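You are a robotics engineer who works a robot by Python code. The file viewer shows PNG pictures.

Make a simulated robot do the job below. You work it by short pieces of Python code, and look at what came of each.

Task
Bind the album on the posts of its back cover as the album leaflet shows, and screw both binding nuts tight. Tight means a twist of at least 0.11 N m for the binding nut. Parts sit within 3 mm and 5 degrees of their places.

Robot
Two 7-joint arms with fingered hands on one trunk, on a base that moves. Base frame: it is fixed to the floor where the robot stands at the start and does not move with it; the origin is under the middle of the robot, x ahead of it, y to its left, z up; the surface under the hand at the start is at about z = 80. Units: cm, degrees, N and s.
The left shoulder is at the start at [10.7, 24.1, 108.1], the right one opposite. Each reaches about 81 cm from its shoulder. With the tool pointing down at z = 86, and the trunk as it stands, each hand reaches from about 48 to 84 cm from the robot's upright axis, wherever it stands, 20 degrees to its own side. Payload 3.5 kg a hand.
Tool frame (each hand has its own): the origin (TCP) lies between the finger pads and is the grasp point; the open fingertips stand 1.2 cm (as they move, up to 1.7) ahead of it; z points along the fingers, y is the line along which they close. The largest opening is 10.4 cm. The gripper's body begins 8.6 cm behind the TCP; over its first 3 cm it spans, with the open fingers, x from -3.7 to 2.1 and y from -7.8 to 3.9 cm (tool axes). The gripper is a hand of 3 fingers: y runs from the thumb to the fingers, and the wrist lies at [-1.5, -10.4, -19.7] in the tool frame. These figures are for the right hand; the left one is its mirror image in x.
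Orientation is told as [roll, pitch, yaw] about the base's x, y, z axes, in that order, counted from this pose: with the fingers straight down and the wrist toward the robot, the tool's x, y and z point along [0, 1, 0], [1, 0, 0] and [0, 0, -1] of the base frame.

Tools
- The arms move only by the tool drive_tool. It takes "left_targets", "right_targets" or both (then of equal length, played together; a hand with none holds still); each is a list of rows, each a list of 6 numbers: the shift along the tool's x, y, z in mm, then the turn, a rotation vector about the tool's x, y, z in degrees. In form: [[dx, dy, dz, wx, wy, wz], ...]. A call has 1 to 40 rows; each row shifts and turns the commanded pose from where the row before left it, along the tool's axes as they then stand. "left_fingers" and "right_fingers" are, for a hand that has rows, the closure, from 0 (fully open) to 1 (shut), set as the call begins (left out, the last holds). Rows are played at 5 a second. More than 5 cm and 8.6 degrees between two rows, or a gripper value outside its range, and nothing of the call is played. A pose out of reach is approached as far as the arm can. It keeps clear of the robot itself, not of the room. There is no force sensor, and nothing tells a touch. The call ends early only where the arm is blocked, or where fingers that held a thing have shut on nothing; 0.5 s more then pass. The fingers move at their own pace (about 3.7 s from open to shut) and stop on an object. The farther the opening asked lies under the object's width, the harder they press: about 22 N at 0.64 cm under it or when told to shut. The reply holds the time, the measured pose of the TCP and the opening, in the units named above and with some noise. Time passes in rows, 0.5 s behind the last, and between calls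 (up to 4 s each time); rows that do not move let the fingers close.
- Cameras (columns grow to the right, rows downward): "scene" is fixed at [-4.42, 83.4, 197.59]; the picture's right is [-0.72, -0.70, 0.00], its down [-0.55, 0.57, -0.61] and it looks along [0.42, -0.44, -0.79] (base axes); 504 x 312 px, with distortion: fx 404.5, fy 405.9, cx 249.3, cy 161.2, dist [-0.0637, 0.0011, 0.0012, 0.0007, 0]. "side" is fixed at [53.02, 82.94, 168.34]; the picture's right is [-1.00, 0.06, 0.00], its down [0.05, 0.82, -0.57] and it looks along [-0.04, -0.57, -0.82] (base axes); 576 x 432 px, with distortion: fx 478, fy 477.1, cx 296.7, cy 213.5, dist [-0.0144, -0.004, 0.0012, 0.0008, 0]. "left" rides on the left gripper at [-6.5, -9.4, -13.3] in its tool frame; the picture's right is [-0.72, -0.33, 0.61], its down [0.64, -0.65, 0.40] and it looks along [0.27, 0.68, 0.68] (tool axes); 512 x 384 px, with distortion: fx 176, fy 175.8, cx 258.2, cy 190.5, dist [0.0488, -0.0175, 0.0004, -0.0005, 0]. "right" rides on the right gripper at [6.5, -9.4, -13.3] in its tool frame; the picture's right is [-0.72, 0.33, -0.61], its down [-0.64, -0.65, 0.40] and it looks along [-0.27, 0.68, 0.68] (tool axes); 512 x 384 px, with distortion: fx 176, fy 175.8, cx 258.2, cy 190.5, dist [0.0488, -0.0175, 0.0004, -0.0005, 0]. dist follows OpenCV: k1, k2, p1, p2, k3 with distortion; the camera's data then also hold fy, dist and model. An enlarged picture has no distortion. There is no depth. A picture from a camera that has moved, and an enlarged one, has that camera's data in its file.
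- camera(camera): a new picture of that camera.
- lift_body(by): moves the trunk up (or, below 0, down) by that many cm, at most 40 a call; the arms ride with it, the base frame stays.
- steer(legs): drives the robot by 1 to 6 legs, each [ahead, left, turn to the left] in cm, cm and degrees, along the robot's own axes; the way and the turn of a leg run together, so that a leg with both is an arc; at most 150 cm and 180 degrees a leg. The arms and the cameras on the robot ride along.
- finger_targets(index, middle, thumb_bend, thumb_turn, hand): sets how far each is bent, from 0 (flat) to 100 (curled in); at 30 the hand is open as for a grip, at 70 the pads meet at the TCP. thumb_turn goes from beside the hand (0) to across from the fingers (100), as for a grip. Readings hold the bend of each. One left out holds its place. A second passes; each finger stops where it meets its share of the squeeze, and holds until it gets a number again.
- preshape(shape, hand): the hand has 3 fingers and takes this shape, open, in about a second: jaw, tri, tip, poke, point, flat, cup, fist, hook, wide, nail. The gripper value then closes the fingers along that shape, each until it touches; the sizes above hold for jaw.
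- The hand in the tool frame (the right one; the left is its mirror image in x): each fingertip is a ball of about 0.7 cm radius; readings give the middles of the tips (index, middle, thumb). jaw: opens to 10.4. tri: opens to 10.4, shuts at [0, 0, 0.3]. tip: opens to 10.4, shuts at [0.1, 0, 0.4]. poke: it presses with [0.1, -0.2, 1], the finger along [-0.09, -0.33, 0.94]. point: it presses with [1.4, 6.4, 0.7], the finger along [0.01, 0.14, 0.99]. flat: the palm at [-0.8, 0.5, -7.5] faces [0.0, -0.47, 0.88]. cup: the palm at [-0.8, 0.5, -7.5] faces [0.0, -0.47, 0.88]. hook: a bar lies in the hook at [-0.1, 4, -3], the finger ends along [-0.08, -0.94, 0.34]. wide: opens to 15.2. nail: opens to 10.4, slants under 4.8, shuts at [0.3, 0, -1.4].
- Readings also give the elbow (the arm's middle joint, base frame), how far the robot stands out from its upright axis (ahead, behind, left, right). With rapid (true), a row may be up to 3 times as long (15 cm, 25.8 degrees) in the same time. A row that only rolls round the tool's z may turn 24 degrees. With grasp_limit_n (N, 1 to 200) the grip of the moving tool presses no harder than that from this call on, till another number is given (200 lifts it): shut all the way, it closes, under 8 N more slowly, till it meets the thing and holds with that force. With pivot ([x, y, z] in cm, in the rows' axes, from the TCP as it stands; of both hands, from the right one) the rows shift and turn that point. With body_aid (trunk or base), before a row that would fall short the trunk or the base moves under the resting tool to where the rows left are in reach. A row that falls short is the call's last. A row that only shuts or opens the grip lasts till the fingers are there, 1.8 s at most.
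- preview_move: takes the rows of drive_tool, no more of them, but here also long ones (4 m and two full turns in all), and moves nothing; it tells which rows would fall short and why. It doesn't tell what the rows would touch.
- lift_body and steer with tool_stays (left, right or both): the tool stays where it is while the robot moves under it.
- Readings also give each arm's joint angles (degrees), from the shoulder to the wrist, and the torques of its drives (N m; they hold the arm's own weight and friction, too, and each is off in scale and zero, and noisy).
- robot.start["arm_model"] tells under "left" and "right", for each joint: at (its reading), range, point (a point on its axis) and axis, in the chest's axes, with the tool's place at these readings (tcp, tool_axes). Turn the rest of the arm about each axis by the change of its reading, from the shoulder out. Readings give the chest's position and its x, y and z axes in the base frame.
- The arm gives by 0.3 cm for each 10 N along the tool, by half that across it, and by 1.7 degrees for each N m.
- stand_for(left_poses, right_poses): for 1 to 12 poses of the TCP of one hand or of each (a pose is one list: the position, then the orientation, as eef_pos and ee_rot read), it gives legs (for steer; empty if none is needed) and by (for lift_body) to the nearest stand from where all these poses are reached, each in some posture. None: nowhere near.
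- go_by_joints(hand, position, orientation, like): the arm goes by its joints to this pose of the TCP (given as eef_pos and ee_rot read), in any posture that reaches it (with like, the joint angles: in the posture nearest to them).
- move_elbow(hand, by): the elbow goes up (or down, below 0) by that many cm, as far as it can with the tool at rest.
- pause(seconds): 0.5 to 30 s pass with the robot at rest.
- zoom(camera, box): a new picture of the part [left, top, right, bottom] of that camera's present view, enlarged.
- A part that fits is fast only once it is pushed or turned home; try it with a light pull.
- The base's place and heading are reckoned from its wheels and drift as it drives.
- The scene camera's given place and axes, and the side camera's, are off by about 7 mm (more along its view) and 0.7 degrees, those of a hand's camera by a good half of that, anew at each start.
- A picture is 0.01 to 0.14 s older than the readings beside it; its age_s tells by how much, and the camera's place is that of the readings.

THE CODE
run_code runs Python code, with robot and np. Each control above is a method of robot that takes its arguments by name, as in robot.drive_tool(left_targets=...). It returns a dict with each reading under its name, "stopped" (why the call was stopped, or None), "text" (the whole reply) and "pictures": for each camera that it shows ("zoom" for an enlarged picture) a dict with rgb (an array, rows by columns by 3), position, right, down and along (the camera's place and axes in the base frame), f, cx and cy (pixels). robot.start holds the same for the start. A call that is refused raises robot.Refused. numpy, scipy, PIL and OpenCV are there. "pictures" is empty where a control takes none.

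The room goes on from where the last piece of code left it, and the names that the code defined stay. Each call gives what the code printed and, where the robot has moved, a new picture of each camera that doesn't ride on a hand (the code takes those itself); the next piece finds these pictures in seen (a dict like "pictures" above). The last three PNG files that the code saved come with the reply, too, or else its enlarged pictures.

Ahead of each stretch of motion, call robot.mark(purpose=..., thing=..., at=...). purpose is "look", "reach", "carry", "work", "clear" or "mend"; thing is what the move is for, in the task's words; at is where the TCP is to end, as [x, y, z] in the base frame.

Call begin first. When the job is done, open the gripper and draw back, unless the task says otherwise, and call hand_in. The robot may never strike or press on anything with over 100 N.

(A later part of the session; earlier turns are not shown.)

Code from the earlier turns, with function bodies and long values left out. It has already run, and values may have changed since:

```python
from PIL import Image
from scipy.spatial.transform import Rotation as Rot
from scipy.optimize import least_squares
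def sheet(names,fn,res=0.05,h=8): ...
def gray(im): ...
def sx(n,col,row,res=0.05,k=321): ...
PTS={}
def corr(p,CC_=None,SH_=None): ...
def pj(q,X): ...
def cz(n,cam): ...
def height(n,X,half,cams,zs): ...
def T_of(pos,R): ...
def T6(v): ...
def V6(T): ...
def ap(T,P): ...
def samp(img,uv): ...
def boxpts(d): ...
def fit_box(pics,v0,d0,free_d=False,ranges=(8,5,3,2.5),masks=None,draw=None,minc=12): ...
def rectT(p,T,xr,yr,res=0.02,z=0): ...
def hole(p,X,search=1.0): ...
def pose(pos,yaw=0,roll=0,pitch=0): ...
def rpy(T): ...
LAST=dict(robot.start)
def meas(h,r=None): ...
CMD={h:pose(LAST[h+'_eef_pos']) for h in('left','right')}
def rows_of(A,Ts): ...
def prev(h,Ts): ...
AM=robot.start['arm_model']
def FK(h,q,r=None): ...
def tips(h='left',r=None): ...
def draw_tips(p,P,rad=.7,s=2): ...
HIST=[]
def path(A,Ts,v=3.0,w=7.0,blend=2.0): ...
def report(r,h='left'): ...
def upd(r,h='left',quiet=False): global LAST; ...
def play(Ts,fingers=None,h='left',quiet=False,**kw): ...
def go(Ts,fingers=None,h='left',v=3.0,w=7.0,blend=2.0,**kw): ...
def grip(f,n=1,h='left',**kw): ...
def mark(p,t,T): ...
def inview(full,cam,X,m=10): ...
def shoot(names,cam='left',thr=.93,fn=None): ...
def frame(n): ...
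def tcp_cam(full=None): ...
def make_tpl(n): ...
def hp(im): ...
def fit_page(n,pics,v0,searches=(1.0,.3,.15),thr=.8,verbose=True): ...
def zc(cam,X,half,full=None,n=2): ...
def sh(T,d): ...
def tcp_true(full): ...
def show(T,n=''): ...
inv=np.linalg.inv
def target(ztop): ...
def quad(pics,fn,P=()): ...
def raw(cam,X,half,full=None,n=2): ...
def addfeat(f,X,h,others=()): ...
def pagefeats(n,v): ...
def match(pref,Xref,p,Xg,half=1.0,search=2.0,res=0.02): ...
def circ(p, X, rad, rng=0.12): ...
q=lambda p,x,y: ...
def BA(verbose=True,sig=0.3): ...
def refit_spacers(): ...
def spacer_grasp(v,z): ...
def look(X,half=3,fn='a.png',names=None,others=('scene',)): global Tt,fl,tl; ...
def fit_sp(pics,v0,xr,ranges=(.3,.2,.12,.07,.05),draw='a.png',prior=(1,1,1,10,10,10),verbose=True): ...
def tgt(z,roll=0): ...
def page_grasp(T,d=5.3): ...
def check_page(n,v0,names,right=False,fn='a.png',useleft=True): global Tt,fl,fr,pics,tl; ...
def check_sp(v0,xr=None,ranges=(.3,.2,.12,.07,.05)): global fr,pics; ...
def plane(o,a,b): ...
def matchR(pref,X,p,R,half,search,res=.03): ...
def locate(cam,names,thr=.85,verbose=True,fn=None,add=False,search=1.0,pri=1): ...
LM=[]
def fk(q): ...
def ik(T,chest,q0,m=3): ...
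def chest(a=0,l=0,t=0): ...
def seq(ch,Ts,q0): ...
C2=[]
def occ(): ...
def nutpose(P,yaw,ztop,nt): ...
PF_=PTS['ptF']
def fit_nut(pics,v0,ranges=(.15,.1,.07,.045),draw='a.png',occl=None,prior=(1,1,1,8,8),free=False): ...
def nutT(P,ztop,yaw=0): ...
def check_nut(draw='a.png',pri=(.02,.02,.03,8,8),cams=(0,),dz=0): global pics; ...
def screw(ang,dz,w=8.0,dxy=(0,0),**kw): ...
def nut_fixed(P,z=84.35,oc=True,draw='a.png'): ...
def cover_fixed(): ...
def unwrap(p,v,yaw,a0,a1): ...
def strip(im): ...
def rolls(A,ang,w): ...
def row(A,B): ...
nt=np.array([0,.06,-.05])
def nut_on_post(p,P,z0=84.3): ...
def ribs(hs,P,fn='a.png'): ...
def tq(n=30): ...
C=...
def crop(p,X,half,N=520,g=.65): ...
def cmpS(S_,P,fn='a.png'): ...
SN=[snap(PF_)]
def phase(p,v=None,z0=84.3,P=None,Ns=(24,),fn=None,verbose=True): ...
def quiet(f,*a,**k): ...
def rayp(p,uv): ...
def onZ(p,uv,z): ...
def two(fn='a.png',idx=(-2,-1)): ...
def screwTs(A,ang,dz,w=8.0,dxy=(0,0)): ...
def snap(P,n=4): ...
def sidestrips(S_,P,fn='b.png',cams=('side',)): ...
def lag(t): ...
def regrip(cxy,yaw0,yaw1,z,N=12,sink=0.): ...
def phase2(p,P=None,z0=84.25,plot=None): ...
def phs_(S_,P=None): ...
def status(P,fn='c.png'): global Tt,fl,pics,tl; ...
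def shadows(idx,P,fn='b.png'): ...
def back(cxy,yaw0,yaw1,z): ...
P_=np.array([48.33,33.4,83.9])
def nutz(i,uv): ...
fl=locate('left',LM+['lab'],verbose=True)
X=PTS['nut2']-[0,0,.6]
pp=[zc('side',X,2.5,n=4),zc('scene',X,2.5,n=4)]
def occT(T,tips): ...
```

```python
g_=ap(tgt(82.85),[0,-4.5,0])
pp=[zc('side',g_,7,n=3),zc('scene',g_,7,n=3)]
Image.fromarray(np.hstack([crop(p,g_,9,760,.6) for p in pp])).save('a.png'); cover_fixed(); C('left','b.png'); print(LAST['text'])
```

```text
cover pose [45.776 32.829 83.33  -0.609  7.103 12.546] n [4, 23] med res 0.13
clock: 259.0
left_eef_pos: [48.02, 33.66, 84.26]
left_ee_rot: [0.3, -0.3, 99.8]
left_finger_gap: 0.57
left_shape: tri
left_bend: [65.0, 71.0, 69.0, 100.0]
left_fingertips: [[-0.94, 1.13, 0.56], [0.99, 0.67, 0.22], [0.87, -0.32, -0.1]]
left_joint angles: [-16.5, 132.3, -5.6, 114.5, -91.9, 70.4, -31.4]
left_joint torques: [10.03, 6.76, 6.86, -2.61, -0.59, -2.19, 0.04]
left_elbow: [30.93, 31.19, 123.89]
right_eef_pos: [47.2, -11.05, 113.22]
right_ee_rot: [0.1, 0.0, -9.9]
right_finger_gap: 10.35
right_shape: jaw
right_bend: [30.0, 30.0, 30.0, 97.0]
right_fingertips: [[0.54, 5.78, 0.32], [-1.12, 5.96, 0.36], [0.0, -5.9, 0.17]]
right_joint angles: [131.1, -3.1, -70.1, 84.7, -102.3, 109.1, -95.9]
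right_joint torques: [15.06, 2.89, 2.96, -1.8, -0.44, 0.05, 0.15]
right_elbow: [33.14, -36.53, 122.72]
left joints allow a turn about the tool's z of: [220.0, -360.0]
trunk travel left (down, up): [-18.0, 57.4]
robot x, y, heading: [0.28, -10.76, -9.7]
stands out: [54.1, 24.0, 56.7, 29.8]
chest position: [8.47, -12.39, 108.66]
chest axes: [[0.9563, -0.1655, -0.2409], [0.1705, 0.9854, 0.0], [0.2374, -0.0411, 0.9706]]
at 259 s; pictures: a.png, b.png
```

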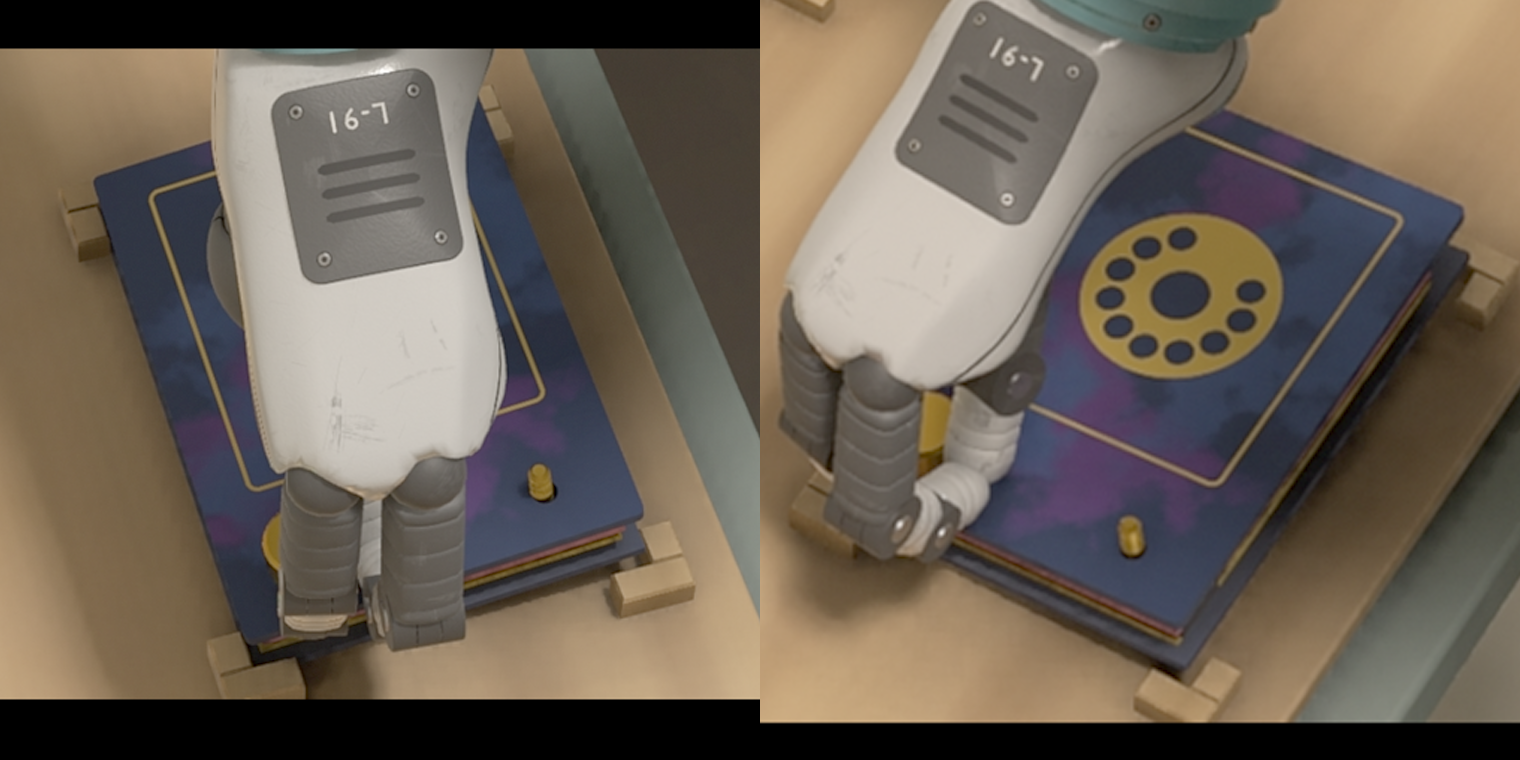

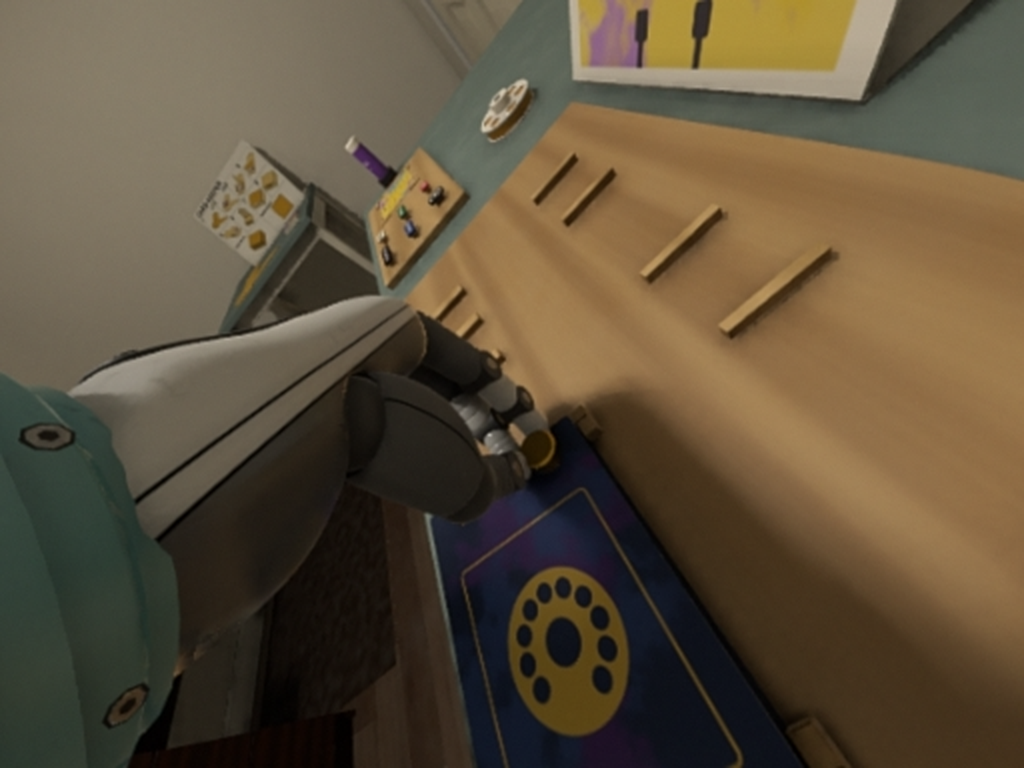

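```python
A=CMD['left'].copy(); mark('mend','album',sh(A,[0,0,.15]))
play([A]*4+[sh(A,[0,0,.08]),sh(A,[0,0,.15])],0.68)
pp=[zc('side',g_,7,n=3),zc('scene',g_,7,n=3)]
Image.fromarray(np.hstack([crop(p,g_,9,760,.6) for p in pp])).save('b.png'); cover_fixed()
fl=locate('left',LM+C2+['lab'],verbose=True); Tt=tcp_true(fl); show(Tt,'true'); tl=ap(Tt,np.array(LAST['left_fingertips']))
pics=[zc('left',P_,2.6,fl,n=4),zc('scene',P_,2.6,n=4)]
v=fit_nut(pics[:1],[48.25,33.41,84.1,0,0],ranges=(.25,.15,.1,.07,.045),occl=occ(),prior=(.5,.5,.5,.2,.2));print('in tool',ap(inv(Tt),v[:3]))
```

```text
t 261.0 stopped None | pos [48.35, 33.39, 84.15] rot [0.0, 0.1, 99.9] | cmd [48.25  33.391 83.91 ] [  0.   0. 100.] | gap 3.46 bend [57.0, 57.0, 56.0, 100.0]
  tips [[-0.93, 2.5, 0.39], [0.91, 2.37, 0.46], [0.0, -2.53, 0.28]] q [-16.7, 132.3, -5.2, 114.3, -91.7, 70.1, -31.3] tq [9.12, 7.79, 3.21, -2.26, -0.21, 0.48, 0.01] chest [8.69, -12.35, 108.69]
cover pose [45.507 32.798 82.784 -0.522  0.071 12.586] n [4, 23] med res 0.1
left130 shift [-0.101  0.017 -0.038  0.043  0.041  0.37 ] [('c2_0', 0.3), ('c2_4', 0.2)]
true [48.371 33.312 84.172] [  0.044   0.011 100.034]
nut top [48.334 33.431 84.056 -0.132  0.004] bottom [48.334 33.428 82.776] n [136] res [0.17] sd [0.008 0.008 0.014 0.119 0.099]
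in tool [0.016 0.124 0.116]
at 261 s; pictures: scene, side, b.png, a.png
```

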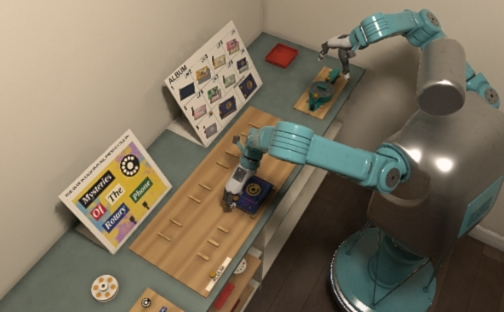

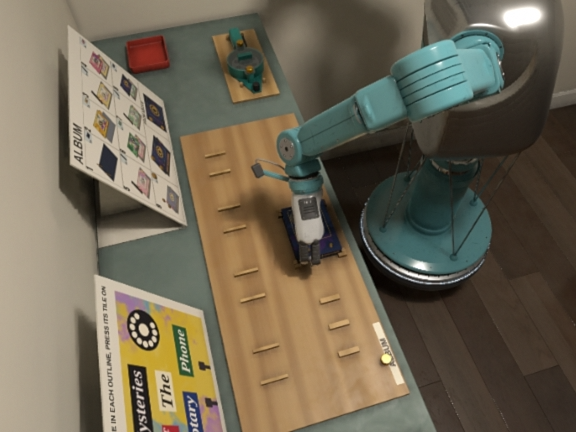

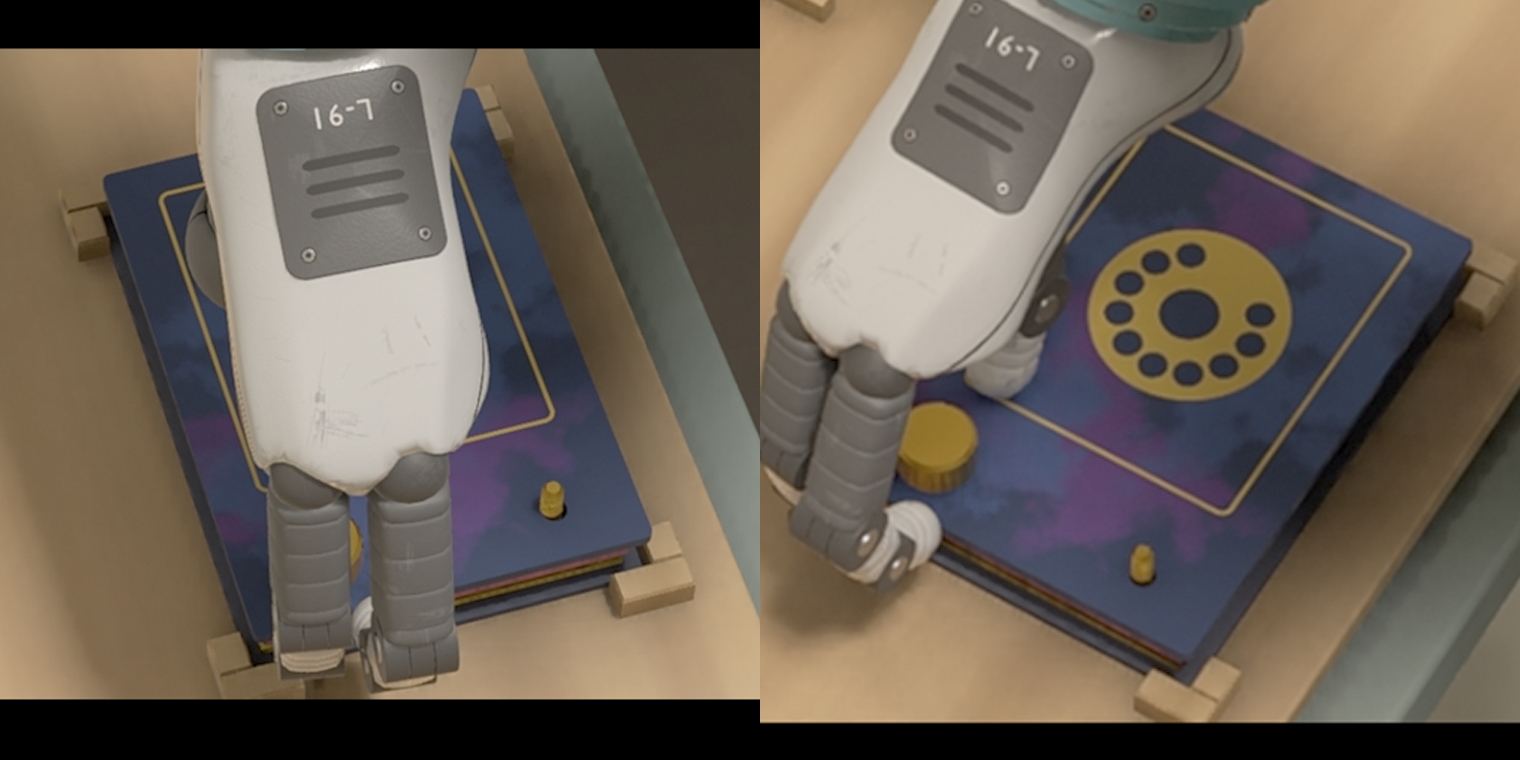

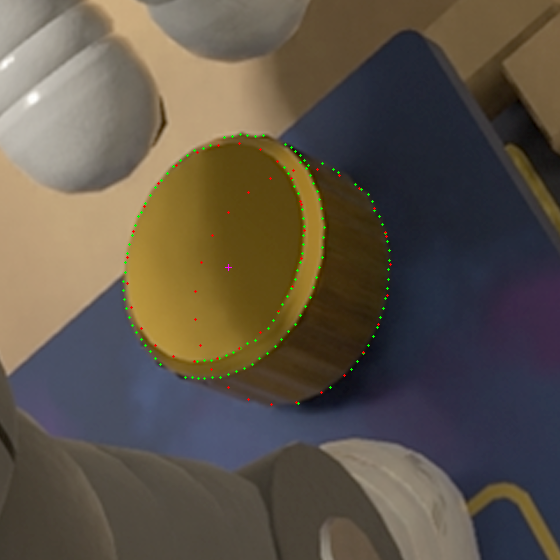

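```python
s0=snap(PF_); phs_([s0])
A1=sh(CMD['left'],[0,.02,-.06]); mark('work','binding nut',A1)
play([A1]*5+[sh(A1,[0,0,-.05])],1,grasp_limit_n=16)
SN.append(snap(PF_))
screw(9,.02,w=4); SN.append(snap(PF_)); phs_(SN[-2:]); cmpS(SN[-2:],PF_); status(PF_)
```

```text
true [48.456 33.304 84.211] [ 0.011  0.061 99.664]
99.7 world 1.25 hand 6.6 lag -0.2 [(6.6, 111), (6.8, 100), (6.6, 114), (7.3, 41)]
t 263.4 stopped None | pos [48.31, 33.44, 84.15] rot [0.0, 0.1, 99.9] | cmd [48.25  33.411 83.8  ] [  0.   0. 100.] | gap 1.05 bend [66.0, 67.0, 65.0, 100.0]
  tips [[-0.87, 1.09, 0.43], [0.89, 1.1, 0.31], [0.0, -1.41, 0.28]] q [-16.6, 132.3, -5.3, 114.3, -91.7, 70.1, -31.3] tq [8.84, 8.01, 3.86, -2.66, -0.34, 0.3, 0.06] chest [8.69, -12.35, 108.69]
true [48.418 33.363 84.212] [ 0.049  0.021 99.654]
t 264.7 stopped None | pos [48.3, 33.43, 84.13] rot [0.0, 0.1, 91.3] | cmd [48.241 33.41  83.78 ] [ 0.  0. 91.] | gap 1.28 bend [67.0, 67.0, 64.0, 100.0]
  tips [[-0.91, 1.23, 0.39], [0.89, 1.1, 0.31], [-0.15, -1.41, 0.16]] q [-13.6, 131.7, -8.1, 117.9, -98.1, 67.3, -34.8] tq [8.42, 8.57, 4.71, -2.83, -0.46, -0.06, 0.12] chest [8.68, -12.34, 108.69]
true [48.273 33.34  84.217] [ 0.061  0.061 90.999]
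99.7 world 1.5 hand 6.8 lag 0.2 [(6.8, 109), (6.8, 96), (6.1, 53), (7.3, 25)]
91.0 world 1.25 hand 0.3 lag 3.3 [(0.3, 109), (0.0, 89), (0.5, 77), (0.5, 28)]
["left joints allow a turn about the tool's z of: [220.0, -360.0]"] 24
at 265 s; pictures: scene, side, a.png, c.png
```

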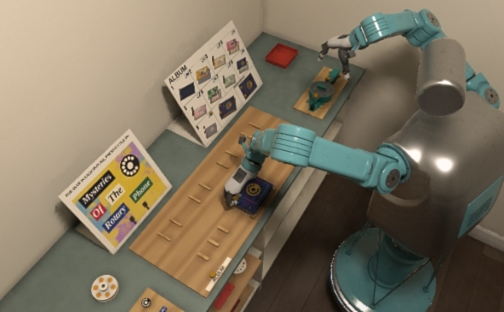

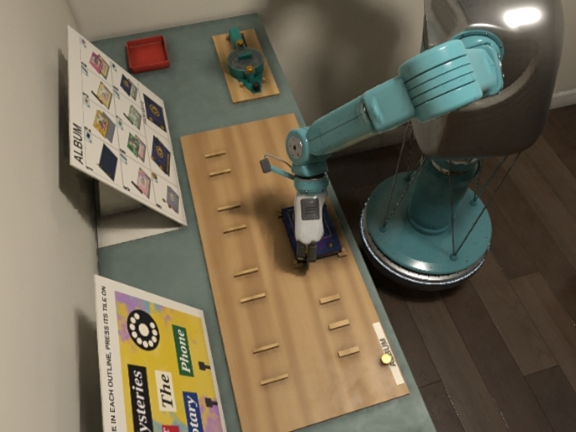

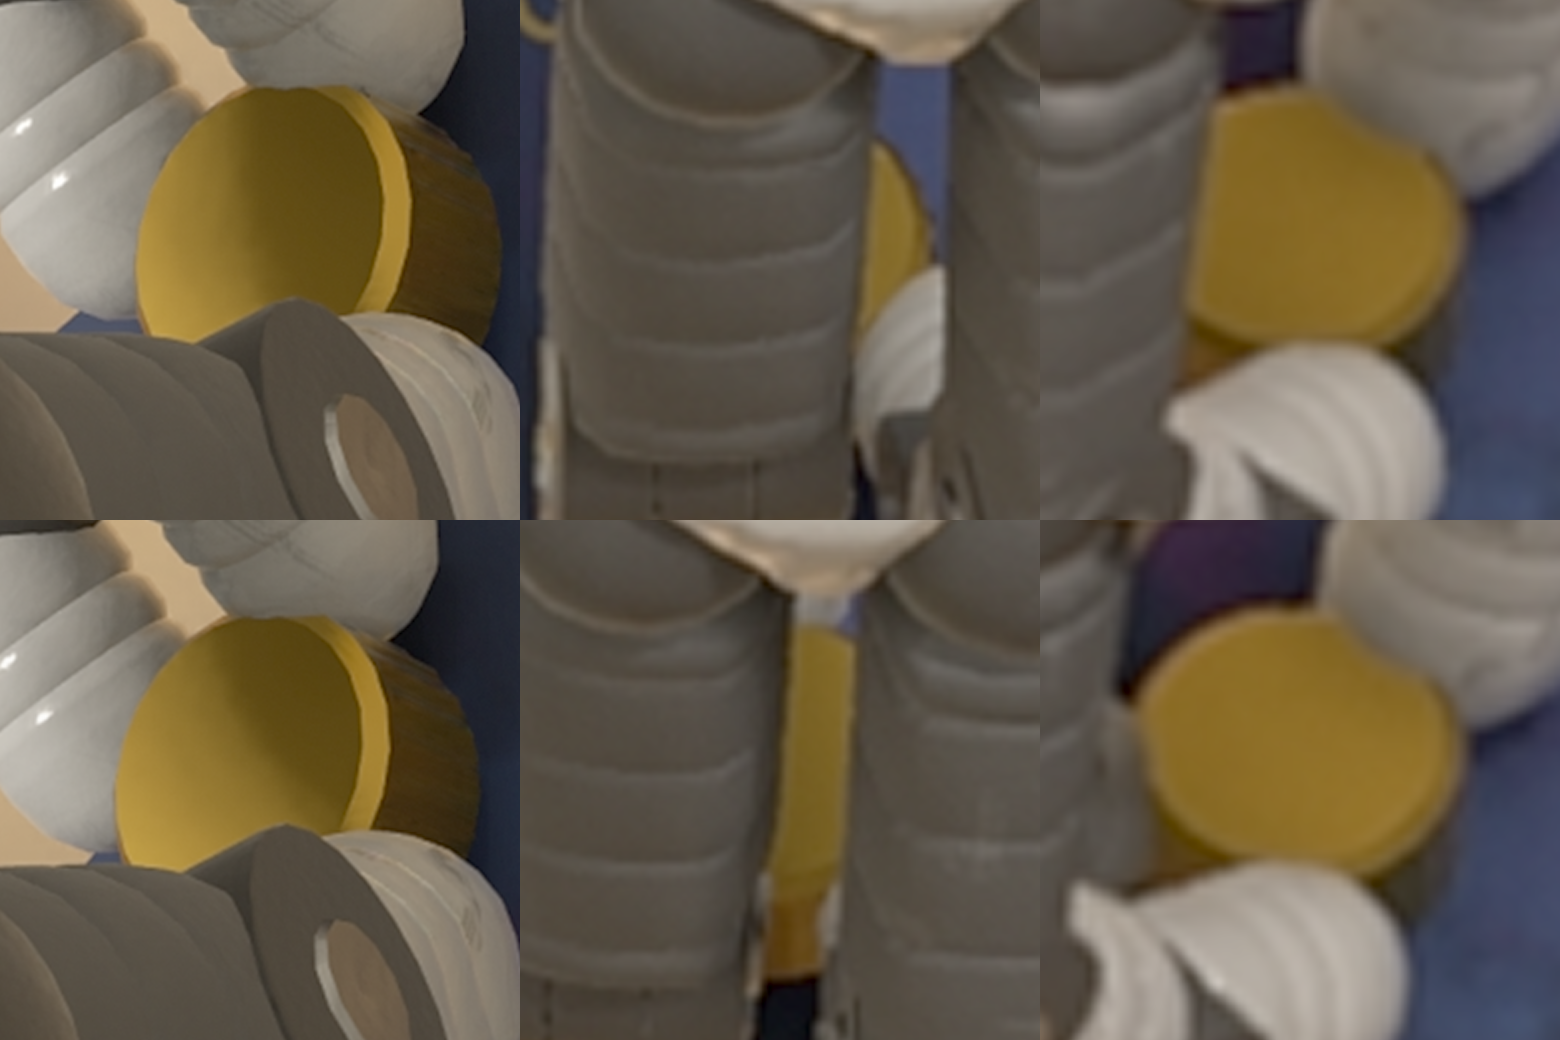

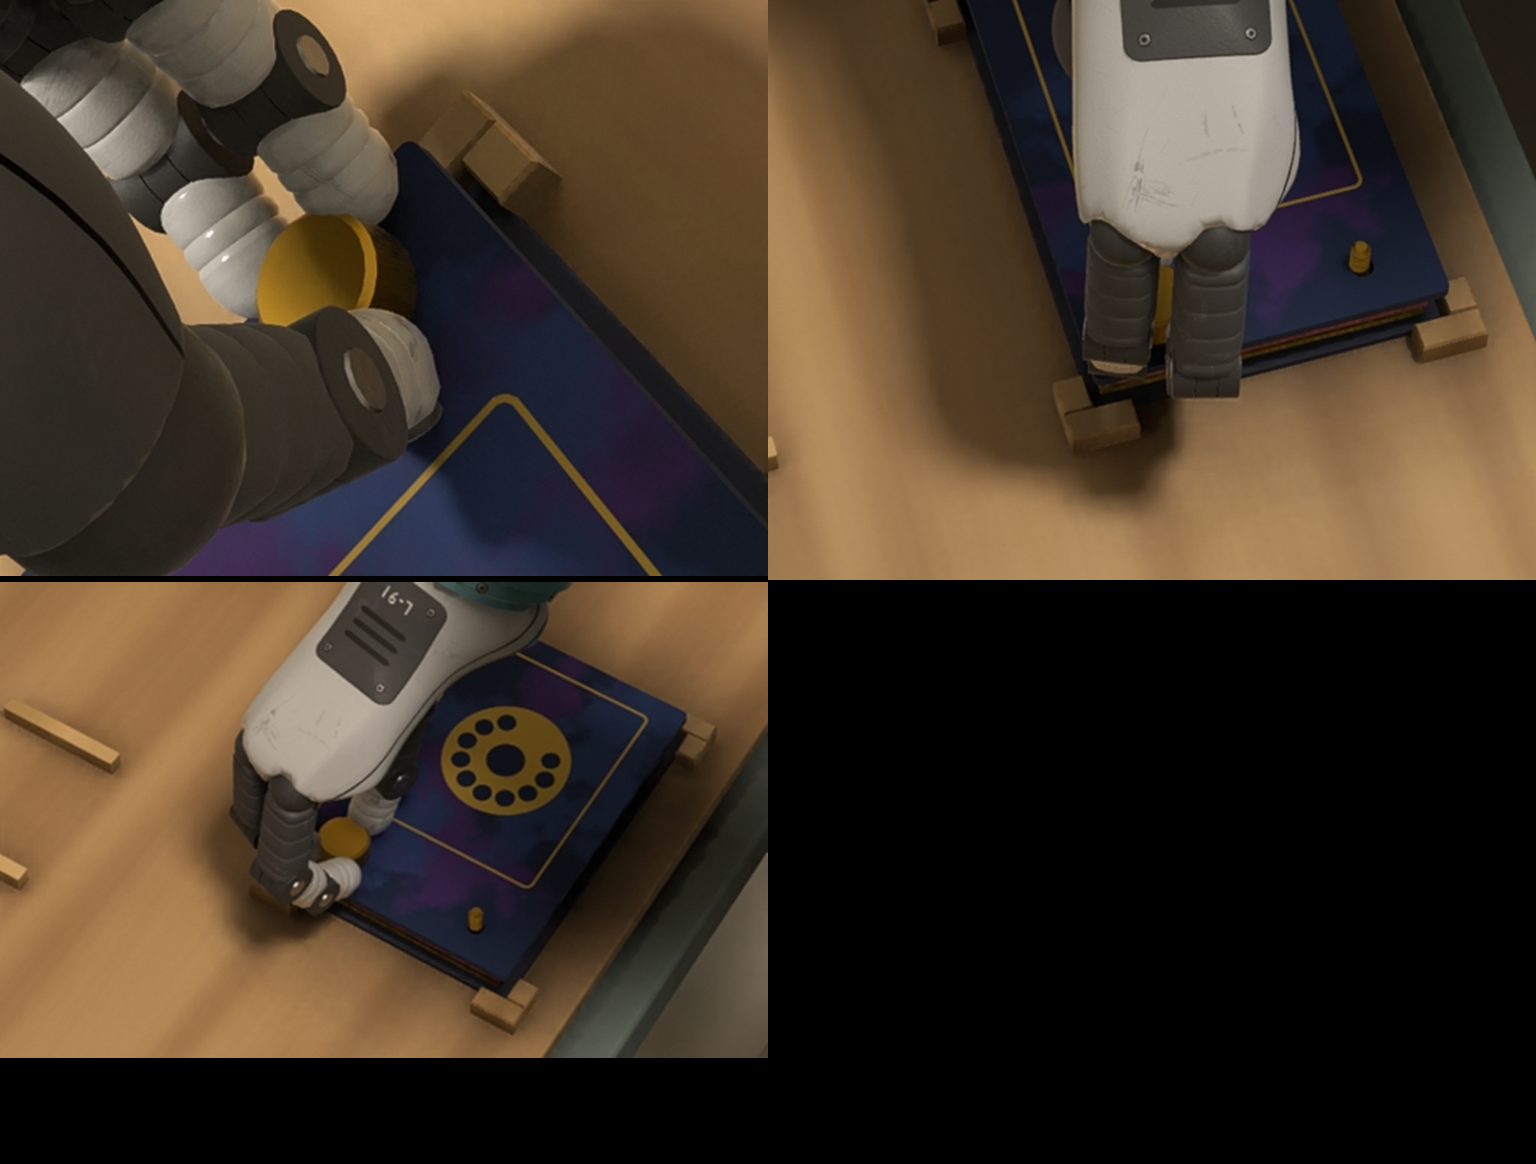

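```python
Ts=screwTs(sh(CMD['left'],[0,0,-.05]),8,.02,w=3)
play([CMD['left'],sh(CMD['left'],[0,0,-.05])]+Ts,1,grasp_limit_n=22)
SN.append(snap(PF_)); phs_(SN[-2:]); cmpS(SN[-2:],PF_); status(PF_)
```

```text
t 266.4 stopped None | pos [48.38, 33.45, 84.1] rot [0.0, 0.1, 82.7] | cmd [48.233 33.41  83.71 ] [ 0.  0. 83.] | gap 1.06 bend [68.0, 67.0, 64.0, 100.0]
  tips [[-0.94, 1.15, 0.3], [0.89, 1.1, 0.31], [-0.14, -1.38, 0.15]] q [-10.5, 131.0, -11.4, 121.1, -104.5, 64.2, -38.2] tq [8.18, 7.96, 2.98, -2.39, -0.29, 0.57, -0.01] chest [8.69, -12.37, 108.69]
true [48.38  33.388 83.997] [-0.025 -0.043 82.825]
91.0 world 1.25 hand 0.3 lag 3.3 [(0.3, 109), (0.0, 89), (0.5, 77), (0.5, 28)]
82.8 world 1.75 hand 8.9 lag 2.7 [(9.2, 95), (8.4, 93), (10.7, 84), (9.7, 42)]
["left joints allow a turn about the tool's z of: [210.0, -360.0]"] 25
at 266 s; pictures: scene, side, a.png, c.png
```

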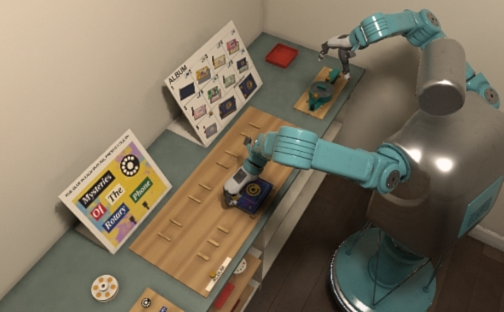

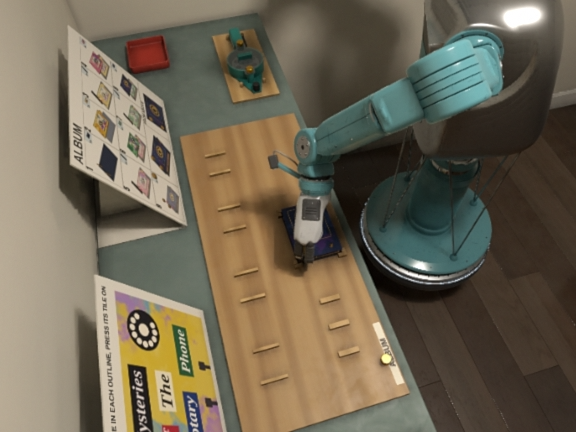

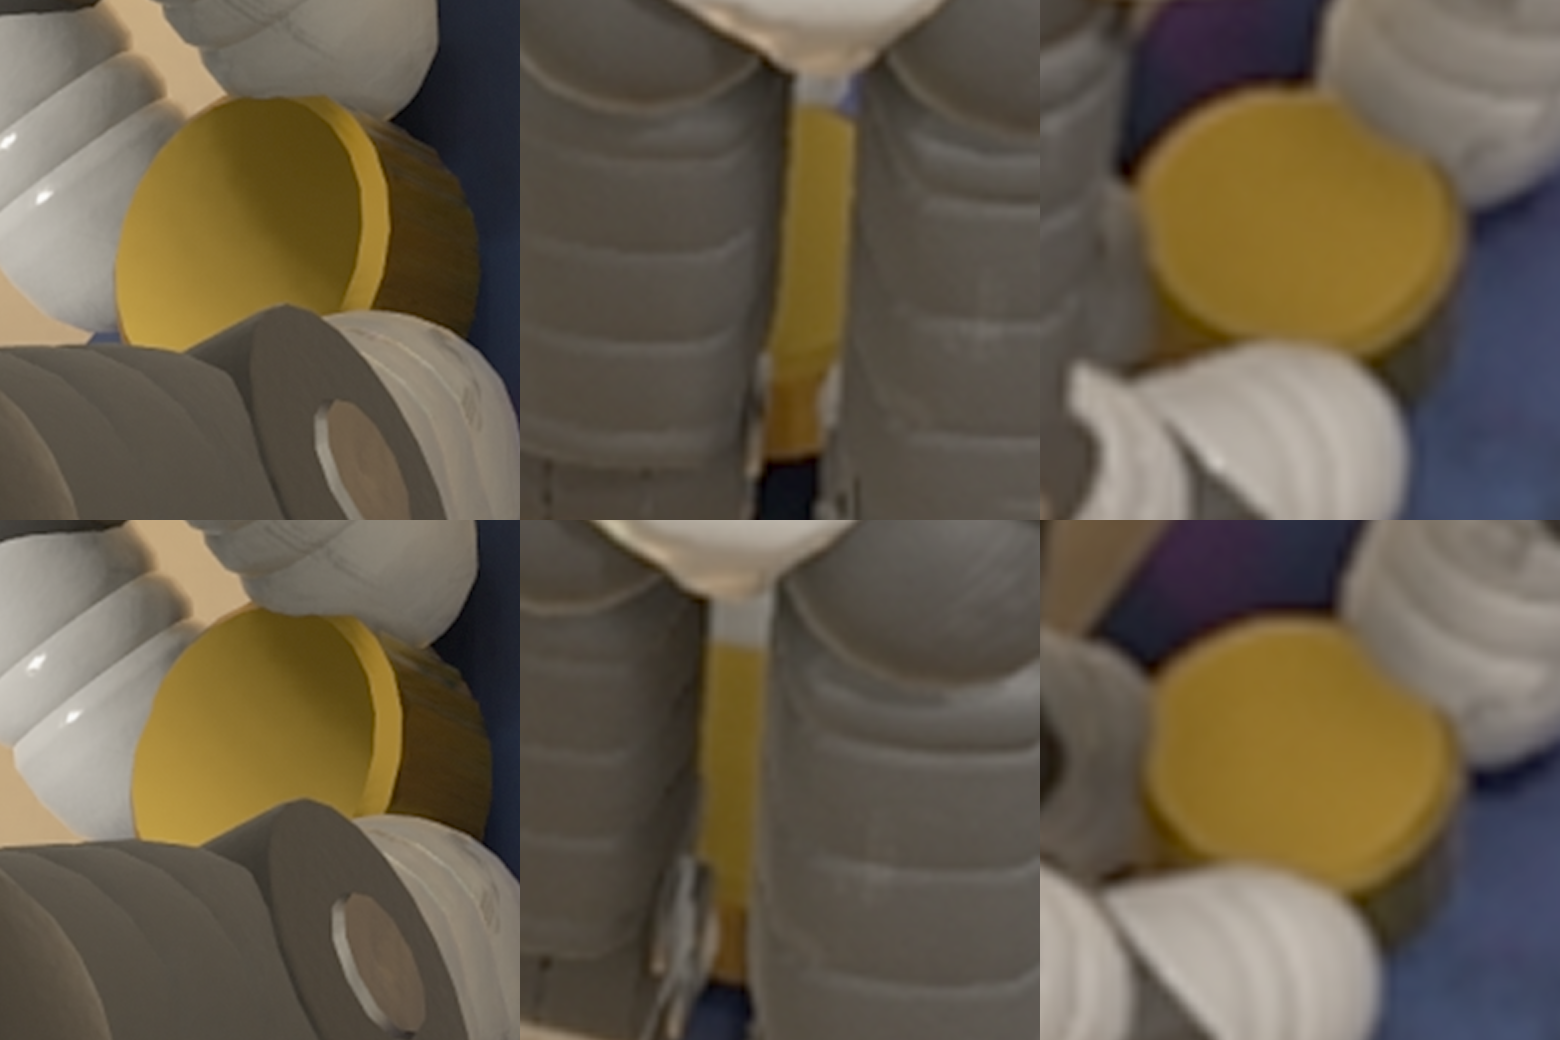

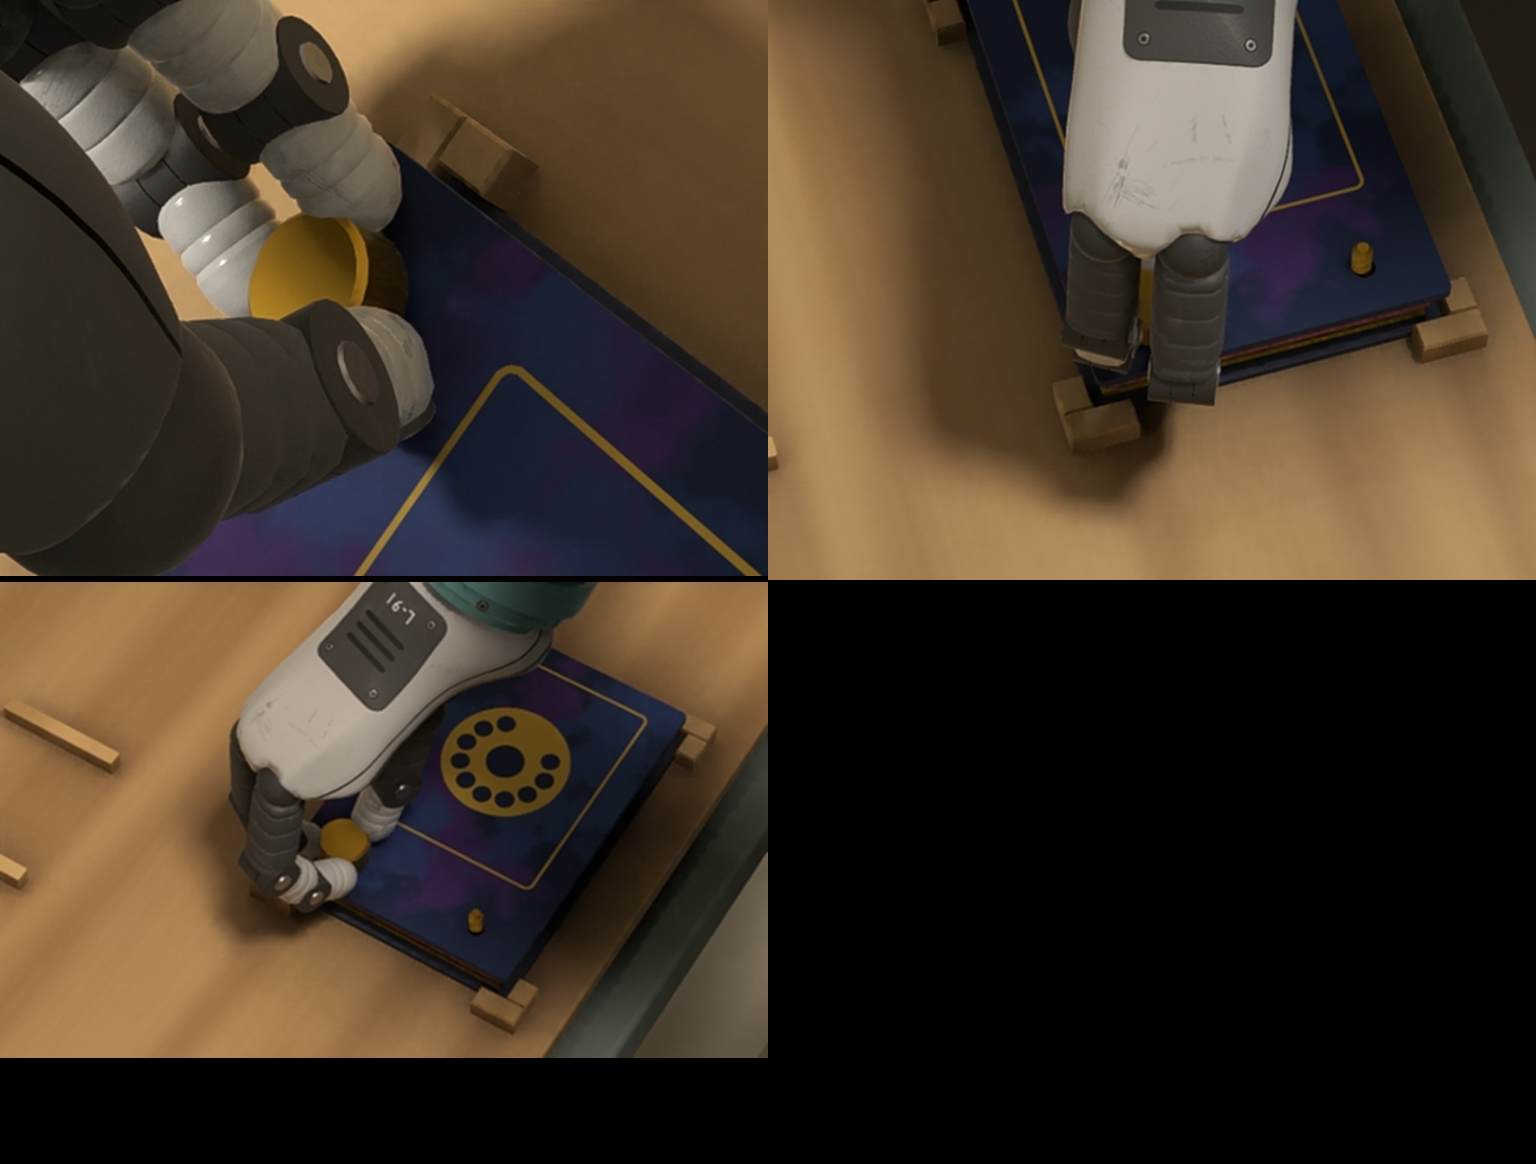

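```python
def jac(r):
    m=AM['left']; q=r['left_joint angles']; T=T_of(np.array(r['chest position']),np.array(r['chest axes']).T); ps=[];axs=[]
    for i in range(7):
        p=np.array(m['point'][i]);a=np.array(m['axis'][i],float);a/=np.linalg.norm(a)
        ps.append(ap(T,p)); axs.append(T[:3,:3]@a); R=Rot.from_rotvec(a*np.radians(q[i]-m['at'][i])).as_matrix(); T=T@T_of(p-R@p,R)
    T=T@T_of(m['tcp'],np.array(m['tool_axes']).T); c=ap(T,[0,.06,.35]); ps=np.array(ps);axs=np.array(axs)
    return np.hstack([np.cross(axs,(c-ps)/100)@T[:3,:3],axs@T[:3,:3]])
J=jac(LAST); print(J)
for r_,C_ in HIST[-7:]: print(r_['clock'],r_['left_joint angles'],r_['left_joint torques'])
rt=np.array([r_['right_joint torques'] for r_,C_ in HIST[-30:]]); print(rt.std(0))
```

```text
[[-0.245 -0.012 -0.294  0.045 -0.999  0.002]
 [-0.12   0.095 -0.255 -0.909 -0.041  0.415]
 [-0.341 -0.258 -0.145  0.306 -0.741  0.598]
 [ 0.249 -0.299  0.145  0.457  0.665  0.59 ]
 [ 0.142 -0.1    0.063  0.557  0.303 -0.773]
 [ 0.138  0.163 -0.075 -0.786  0.494 -0.372]
 [-0.037  0.012 -0.009  0.    -0.602 -0.799]]
255.3 [-36.8, 134.5, -2.2, 72.7, -31.3, 88.5, 1.5] [11.46, 6.24, 2.32, -3.2, -0.09, 0.61, -0.12]
256.7 [-33.4, 134.2, 1.5, 81.7, -46.7, 86.0, -6.8] [10.97, 5.94, 2.3, -2.97, -0.34, 0.5, -0.15]
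259.0 [-16.5, 132.3, -5.6, 114.5, -91.9, 70.4, -31.4] [10.03, 6.76, 6.86, -2.61, -0.59, -2.19, 0.04]
261.0 [-16.7, 132.3, -5.2, 114.3, -91.7, 70.1, -31.3] [9.12, 7.79, 3.21, -2.26, -0.21, 0.48, 0.01]
263.4 [-16.6, 132.3, -5.3, 114.3, -91.7, 70.1, -31.3] [8.84, 8.01, 3.86, -2.66, -0.34, 0.3, 0.06]
264.7 [-13.6, 131.7, -8.1, 117.9, -98.1, 67.3, -34.8] [8.42, 8.57, 4.71, -2.83, -0.46, -0.06, 0.12]
266.4 [-10.5, 131.0, -11.4, 121.1, -104.5, 64.2, -38.2] [8.18, 7.96, 2.98, -2.39, -0.29, 0.57, -0.01]
[0.207 0.092 0.052 0.057 0.012 0.011 0.007]
at 266 s; pictures: none, as the robot has not moved
```

```python
def greg(r,rp):
    m=AM['left']; q=np.array(r['left_joint angles']); R=np.array(r['chest axes']).T; axs=[];Rs=[]
    for i in range(7):
        a=np.array(m['axis'][i],float);a/=np.linalg.norm(a); axs.append(R@a); R=R@Rot.from_rotvec(a*np.radians(q[i]-m['at'][i])).as_matrix(); Rs.append(R)
    Y=np.zeros((7,35))
    for j in range(7):
        for i in range(j,7): Y[j,3*i:3*i+3]=np.cross([0,0,1.],axs[j])@Rs[i]
        Y[j,21+j]=1; Y[j,28+j]=np.tanh((q[j]-rp['left_joint angles'][j])/2)
    return Y
HH=[h[0] for h in HIST if 'left_joint torques' in h[0]]
Ys=[greg(HH[i],HH[i-1]) for i in range(1,len(HH))]; ts=[np.array(h['left_joint torques']) for h in HH[1:]]
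free_=[i for i,h in enumerate(HH[1:]) if h['clock']<156.5 or h['left_finger_gap']>2.5]
sg_=np.array([.5,.5,.3,.3,.1,.1,.03])
Yf=np.vstack([Ys[i]/sg_[:,None] for i in free_]); tf=np.concatenate([ts[i]/sg_ for i in free_])
sol=least_squares(lambda x:np.r_[Yf@x-tf,.01*x],np.zeros(35),loss='soft_l1'); th=sol.x
E_=np.array([ts[i]-Ys[i]@th for i in free_]); sd_=1.48*np.median(abs(E_),0); print(len(free_),sd_,'fric',th[28:])
def wrench(r,rp):
    d=np.array(r['left_joint torques'])-greg(r,rp)@th; J=jac(r)/sd_[:,None]; Pi=np.diag(1/np.array([30,30,30,.08,.08,1])**2); Cv=np.linalg.inv(J.T@J+Pi); return Cv@J.T@(d/sd_),np.sqrt(np.diag(Cv))
for i in range(len(HH)-34,len(HH)): print(HH[i]['clock'],HH[i]['left_ee_rot'][2],HH[i]['left_finger_gap'],wrench(HH[i],HH[i-1])[0].round(2))
print(wrench(HH[-1],HH[-2])[1])
```

```text
89 [0.284 0.471 0.175 0.22  0.055 0.044 0.04 ] fric [ 0.117  0.095  0.005 -0.025  0.011  0.038 -0.003]
180.6 -159.7 0.98 [ 2.18 -1.4  -1.52 -0.02  0.    0.08]
186.9 100.1 3.33 [ 0.2   0.3  -0.37  0.01 -0.01  0.05]
188.5 99.9 1.36 [-0.06  0.05 -1.14 -0.03 -0.02 -0.03]
191.3 17.4 1.29 [ 0.26  0.36 -1.44 -0.01 -0.03  0.03]
192.7 -4.9 1.28 [ 0.01 -0.5  -1.66  0.04 -0.02  0.09]
195.1 -74.0 1.26 [ 0.8   0.62 -0.39 -0.02 -0.03  0.07]
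196.0 -73.8 1.34 [ 1.6   0.16 -1.7   0.   -0.01  0.06]
199.6 -171.5 1.22 [ 0.74 -1.02 -1.22  0.02 -0.02  0.09]
205.8 100.0 3.37 [ 0.37  0.01 -0.52 -0.01 -0.05  0.07]
208.1 100.0 1.22 [-0.28 -0.8  -0.89  0.01  0.   -0.01]
210.9 17.8 1.26 [ 0.27  0.05 -1.49  0.03 -0.05  0.09]
212.9 -4.7 0.95 [-0.3  -0.39 -1.54  0.03  0.04 -0.08]
214.0 -13.9 0.89 [ 0.34  0.36 -0.    0.04 -0.04  0.14]
216.4 -81.3 1.07 [ 0.65  1.07 -0.73  0.03 -0.01 -0.05]
218.5 -119.1 0.97 [ 2.27 -0.3  -0.47  0.05 -0.01  0.01]
220.9 -171.6 0.89 [ 0.82 -0.97 -0.15  0.03  0.02 -0.06]
226.0 100.1 3.45 [ 0.53 -0.18 -0.85  0.03  0.05 -0.02]
228.7 99.8 1.0 [-0.81 -0.75 -0.48  0.   -0.05  0.08]
231.6 17.3 0.95 [ 0.87 -0.35 -0.93  0.   -0.03  0.17]
233.1 -20.2 0.96 [ 2.94  1.09 -2.68  0.05  0.    0.07]
235.0 -72.4 0.95 [ 2.93  0.35 -0.91 -0.01 -0.02  0.12]
238.2 -169.8 1.03 [ 5.5  -1.51  0.1   0.03  0.    0.02]
244.5 100.1 3.24 [ 0.1  -0.44  0.11 -0.01  0.03 -0.05]
245.8 100.0 1.12 [-0.32  0.65 -0.19 -0.01  0.    0.03]
248.8 17.1 0.93 [ 1.25  2.09 -1.83 -0.05  0.01  0.09]
250.6 -35.1 0.94 [ 2.15  3.56  1.13  0.04 -0.02  0.17]
252.2 -72.4 0.97 [1.89 1.33 2.14 0.07 0.   0.15]
255.3 -170.1 0.9 [ 0.14 -0.1  -0.48  0.03 -0.01  0.22]
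256.7 167.7 0.87 [-0.66  0.55  0.63  0.03  0.01  0.26]
259.0 99.8 0.57 [-6.99 -7.37  4.83  0.04 -0.01  0.16]
261.0 99.9 3.46 [ 0.5  -0.26 -0.77  0.02 -0.02  0.04]
263.4 99.9 1.05 [-0.72 -0.86 -0.65 -0.02  0.    0.01]
264.7 91.3 1.28 [-2.19 -1.79 -0.57 -0.05  0.03 -0.03]
266.4 82.7 1.06 [ 0.78  0.44 -0.76  0.02 -0.01  0.05]
[0.45  0.435 0.66  0.075 0.076 0.056]
at 266 s; pictures: none, as the robot has not moved
```

```python
A=sh(CMD['left'],[0,0,-.08]); c=ap(A,nt+[0,0,.3])
Ts=[A]+[T6([*c,0,0,-a])@T6([*-c,0,0,0])@A for a in (8,16)]
play(Ts); SN.append(snap(PF_)); phs_(SN[-2:]); status(PF_)
print(wrench(HIST[-1][0],HIST[-2][0])[0])
Image.fromarray(np.vstack([np.hstack([(255*(s['h']['rgb']/255.)**.6).astype(np.uint8) for s in ss]) for ss in (SN[-4:-2],SN[-2:])])).save('a.png')
```

```text
t 267.5 stopped None | pos [48.21, 33.53, 84.04] rot [0.0, -0.2, 67.1] | cmd [48.217 33.415 83.63 ] [ 0.  0. 67.] | gap 1.13 bend [67.0, 69.0, 64.0, 100.0]
  tips [[-0.93, 1.29, 0.3], [0.95, 0.9, 0.41], [0.16, -1.28, 0.22]] q [-4.1, 130.0, -19.1, 126.0, -116.8, 57.3, -45.1] tq [6.81, 9.07, 4.83, -2.49, -0.64, -0.2, 0.0] chest [8.67, -12.35, 108.69]
true [48.184 33.421 83.977] [ 0.128 -0.115 67.001]
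82.8 world 1.75 hand 8.9 lag 2.7 [(9.2, 95), (8.4, 93), (10.7, 84), (9.7, 42)]
67.0 world 1.0 hand 9.0 lag -3.5 [(8.7, 106), (9.2, 91), (8.7, 67), (7.7, 21)]
["left joints allow a turn about the tool's z of: [190.0, -360.0]"] 26
[-2.862 -0.484  0.209 -0.025  0.056  0.123]
at 268 s; pictures: scene, side, c.png, a.png
```

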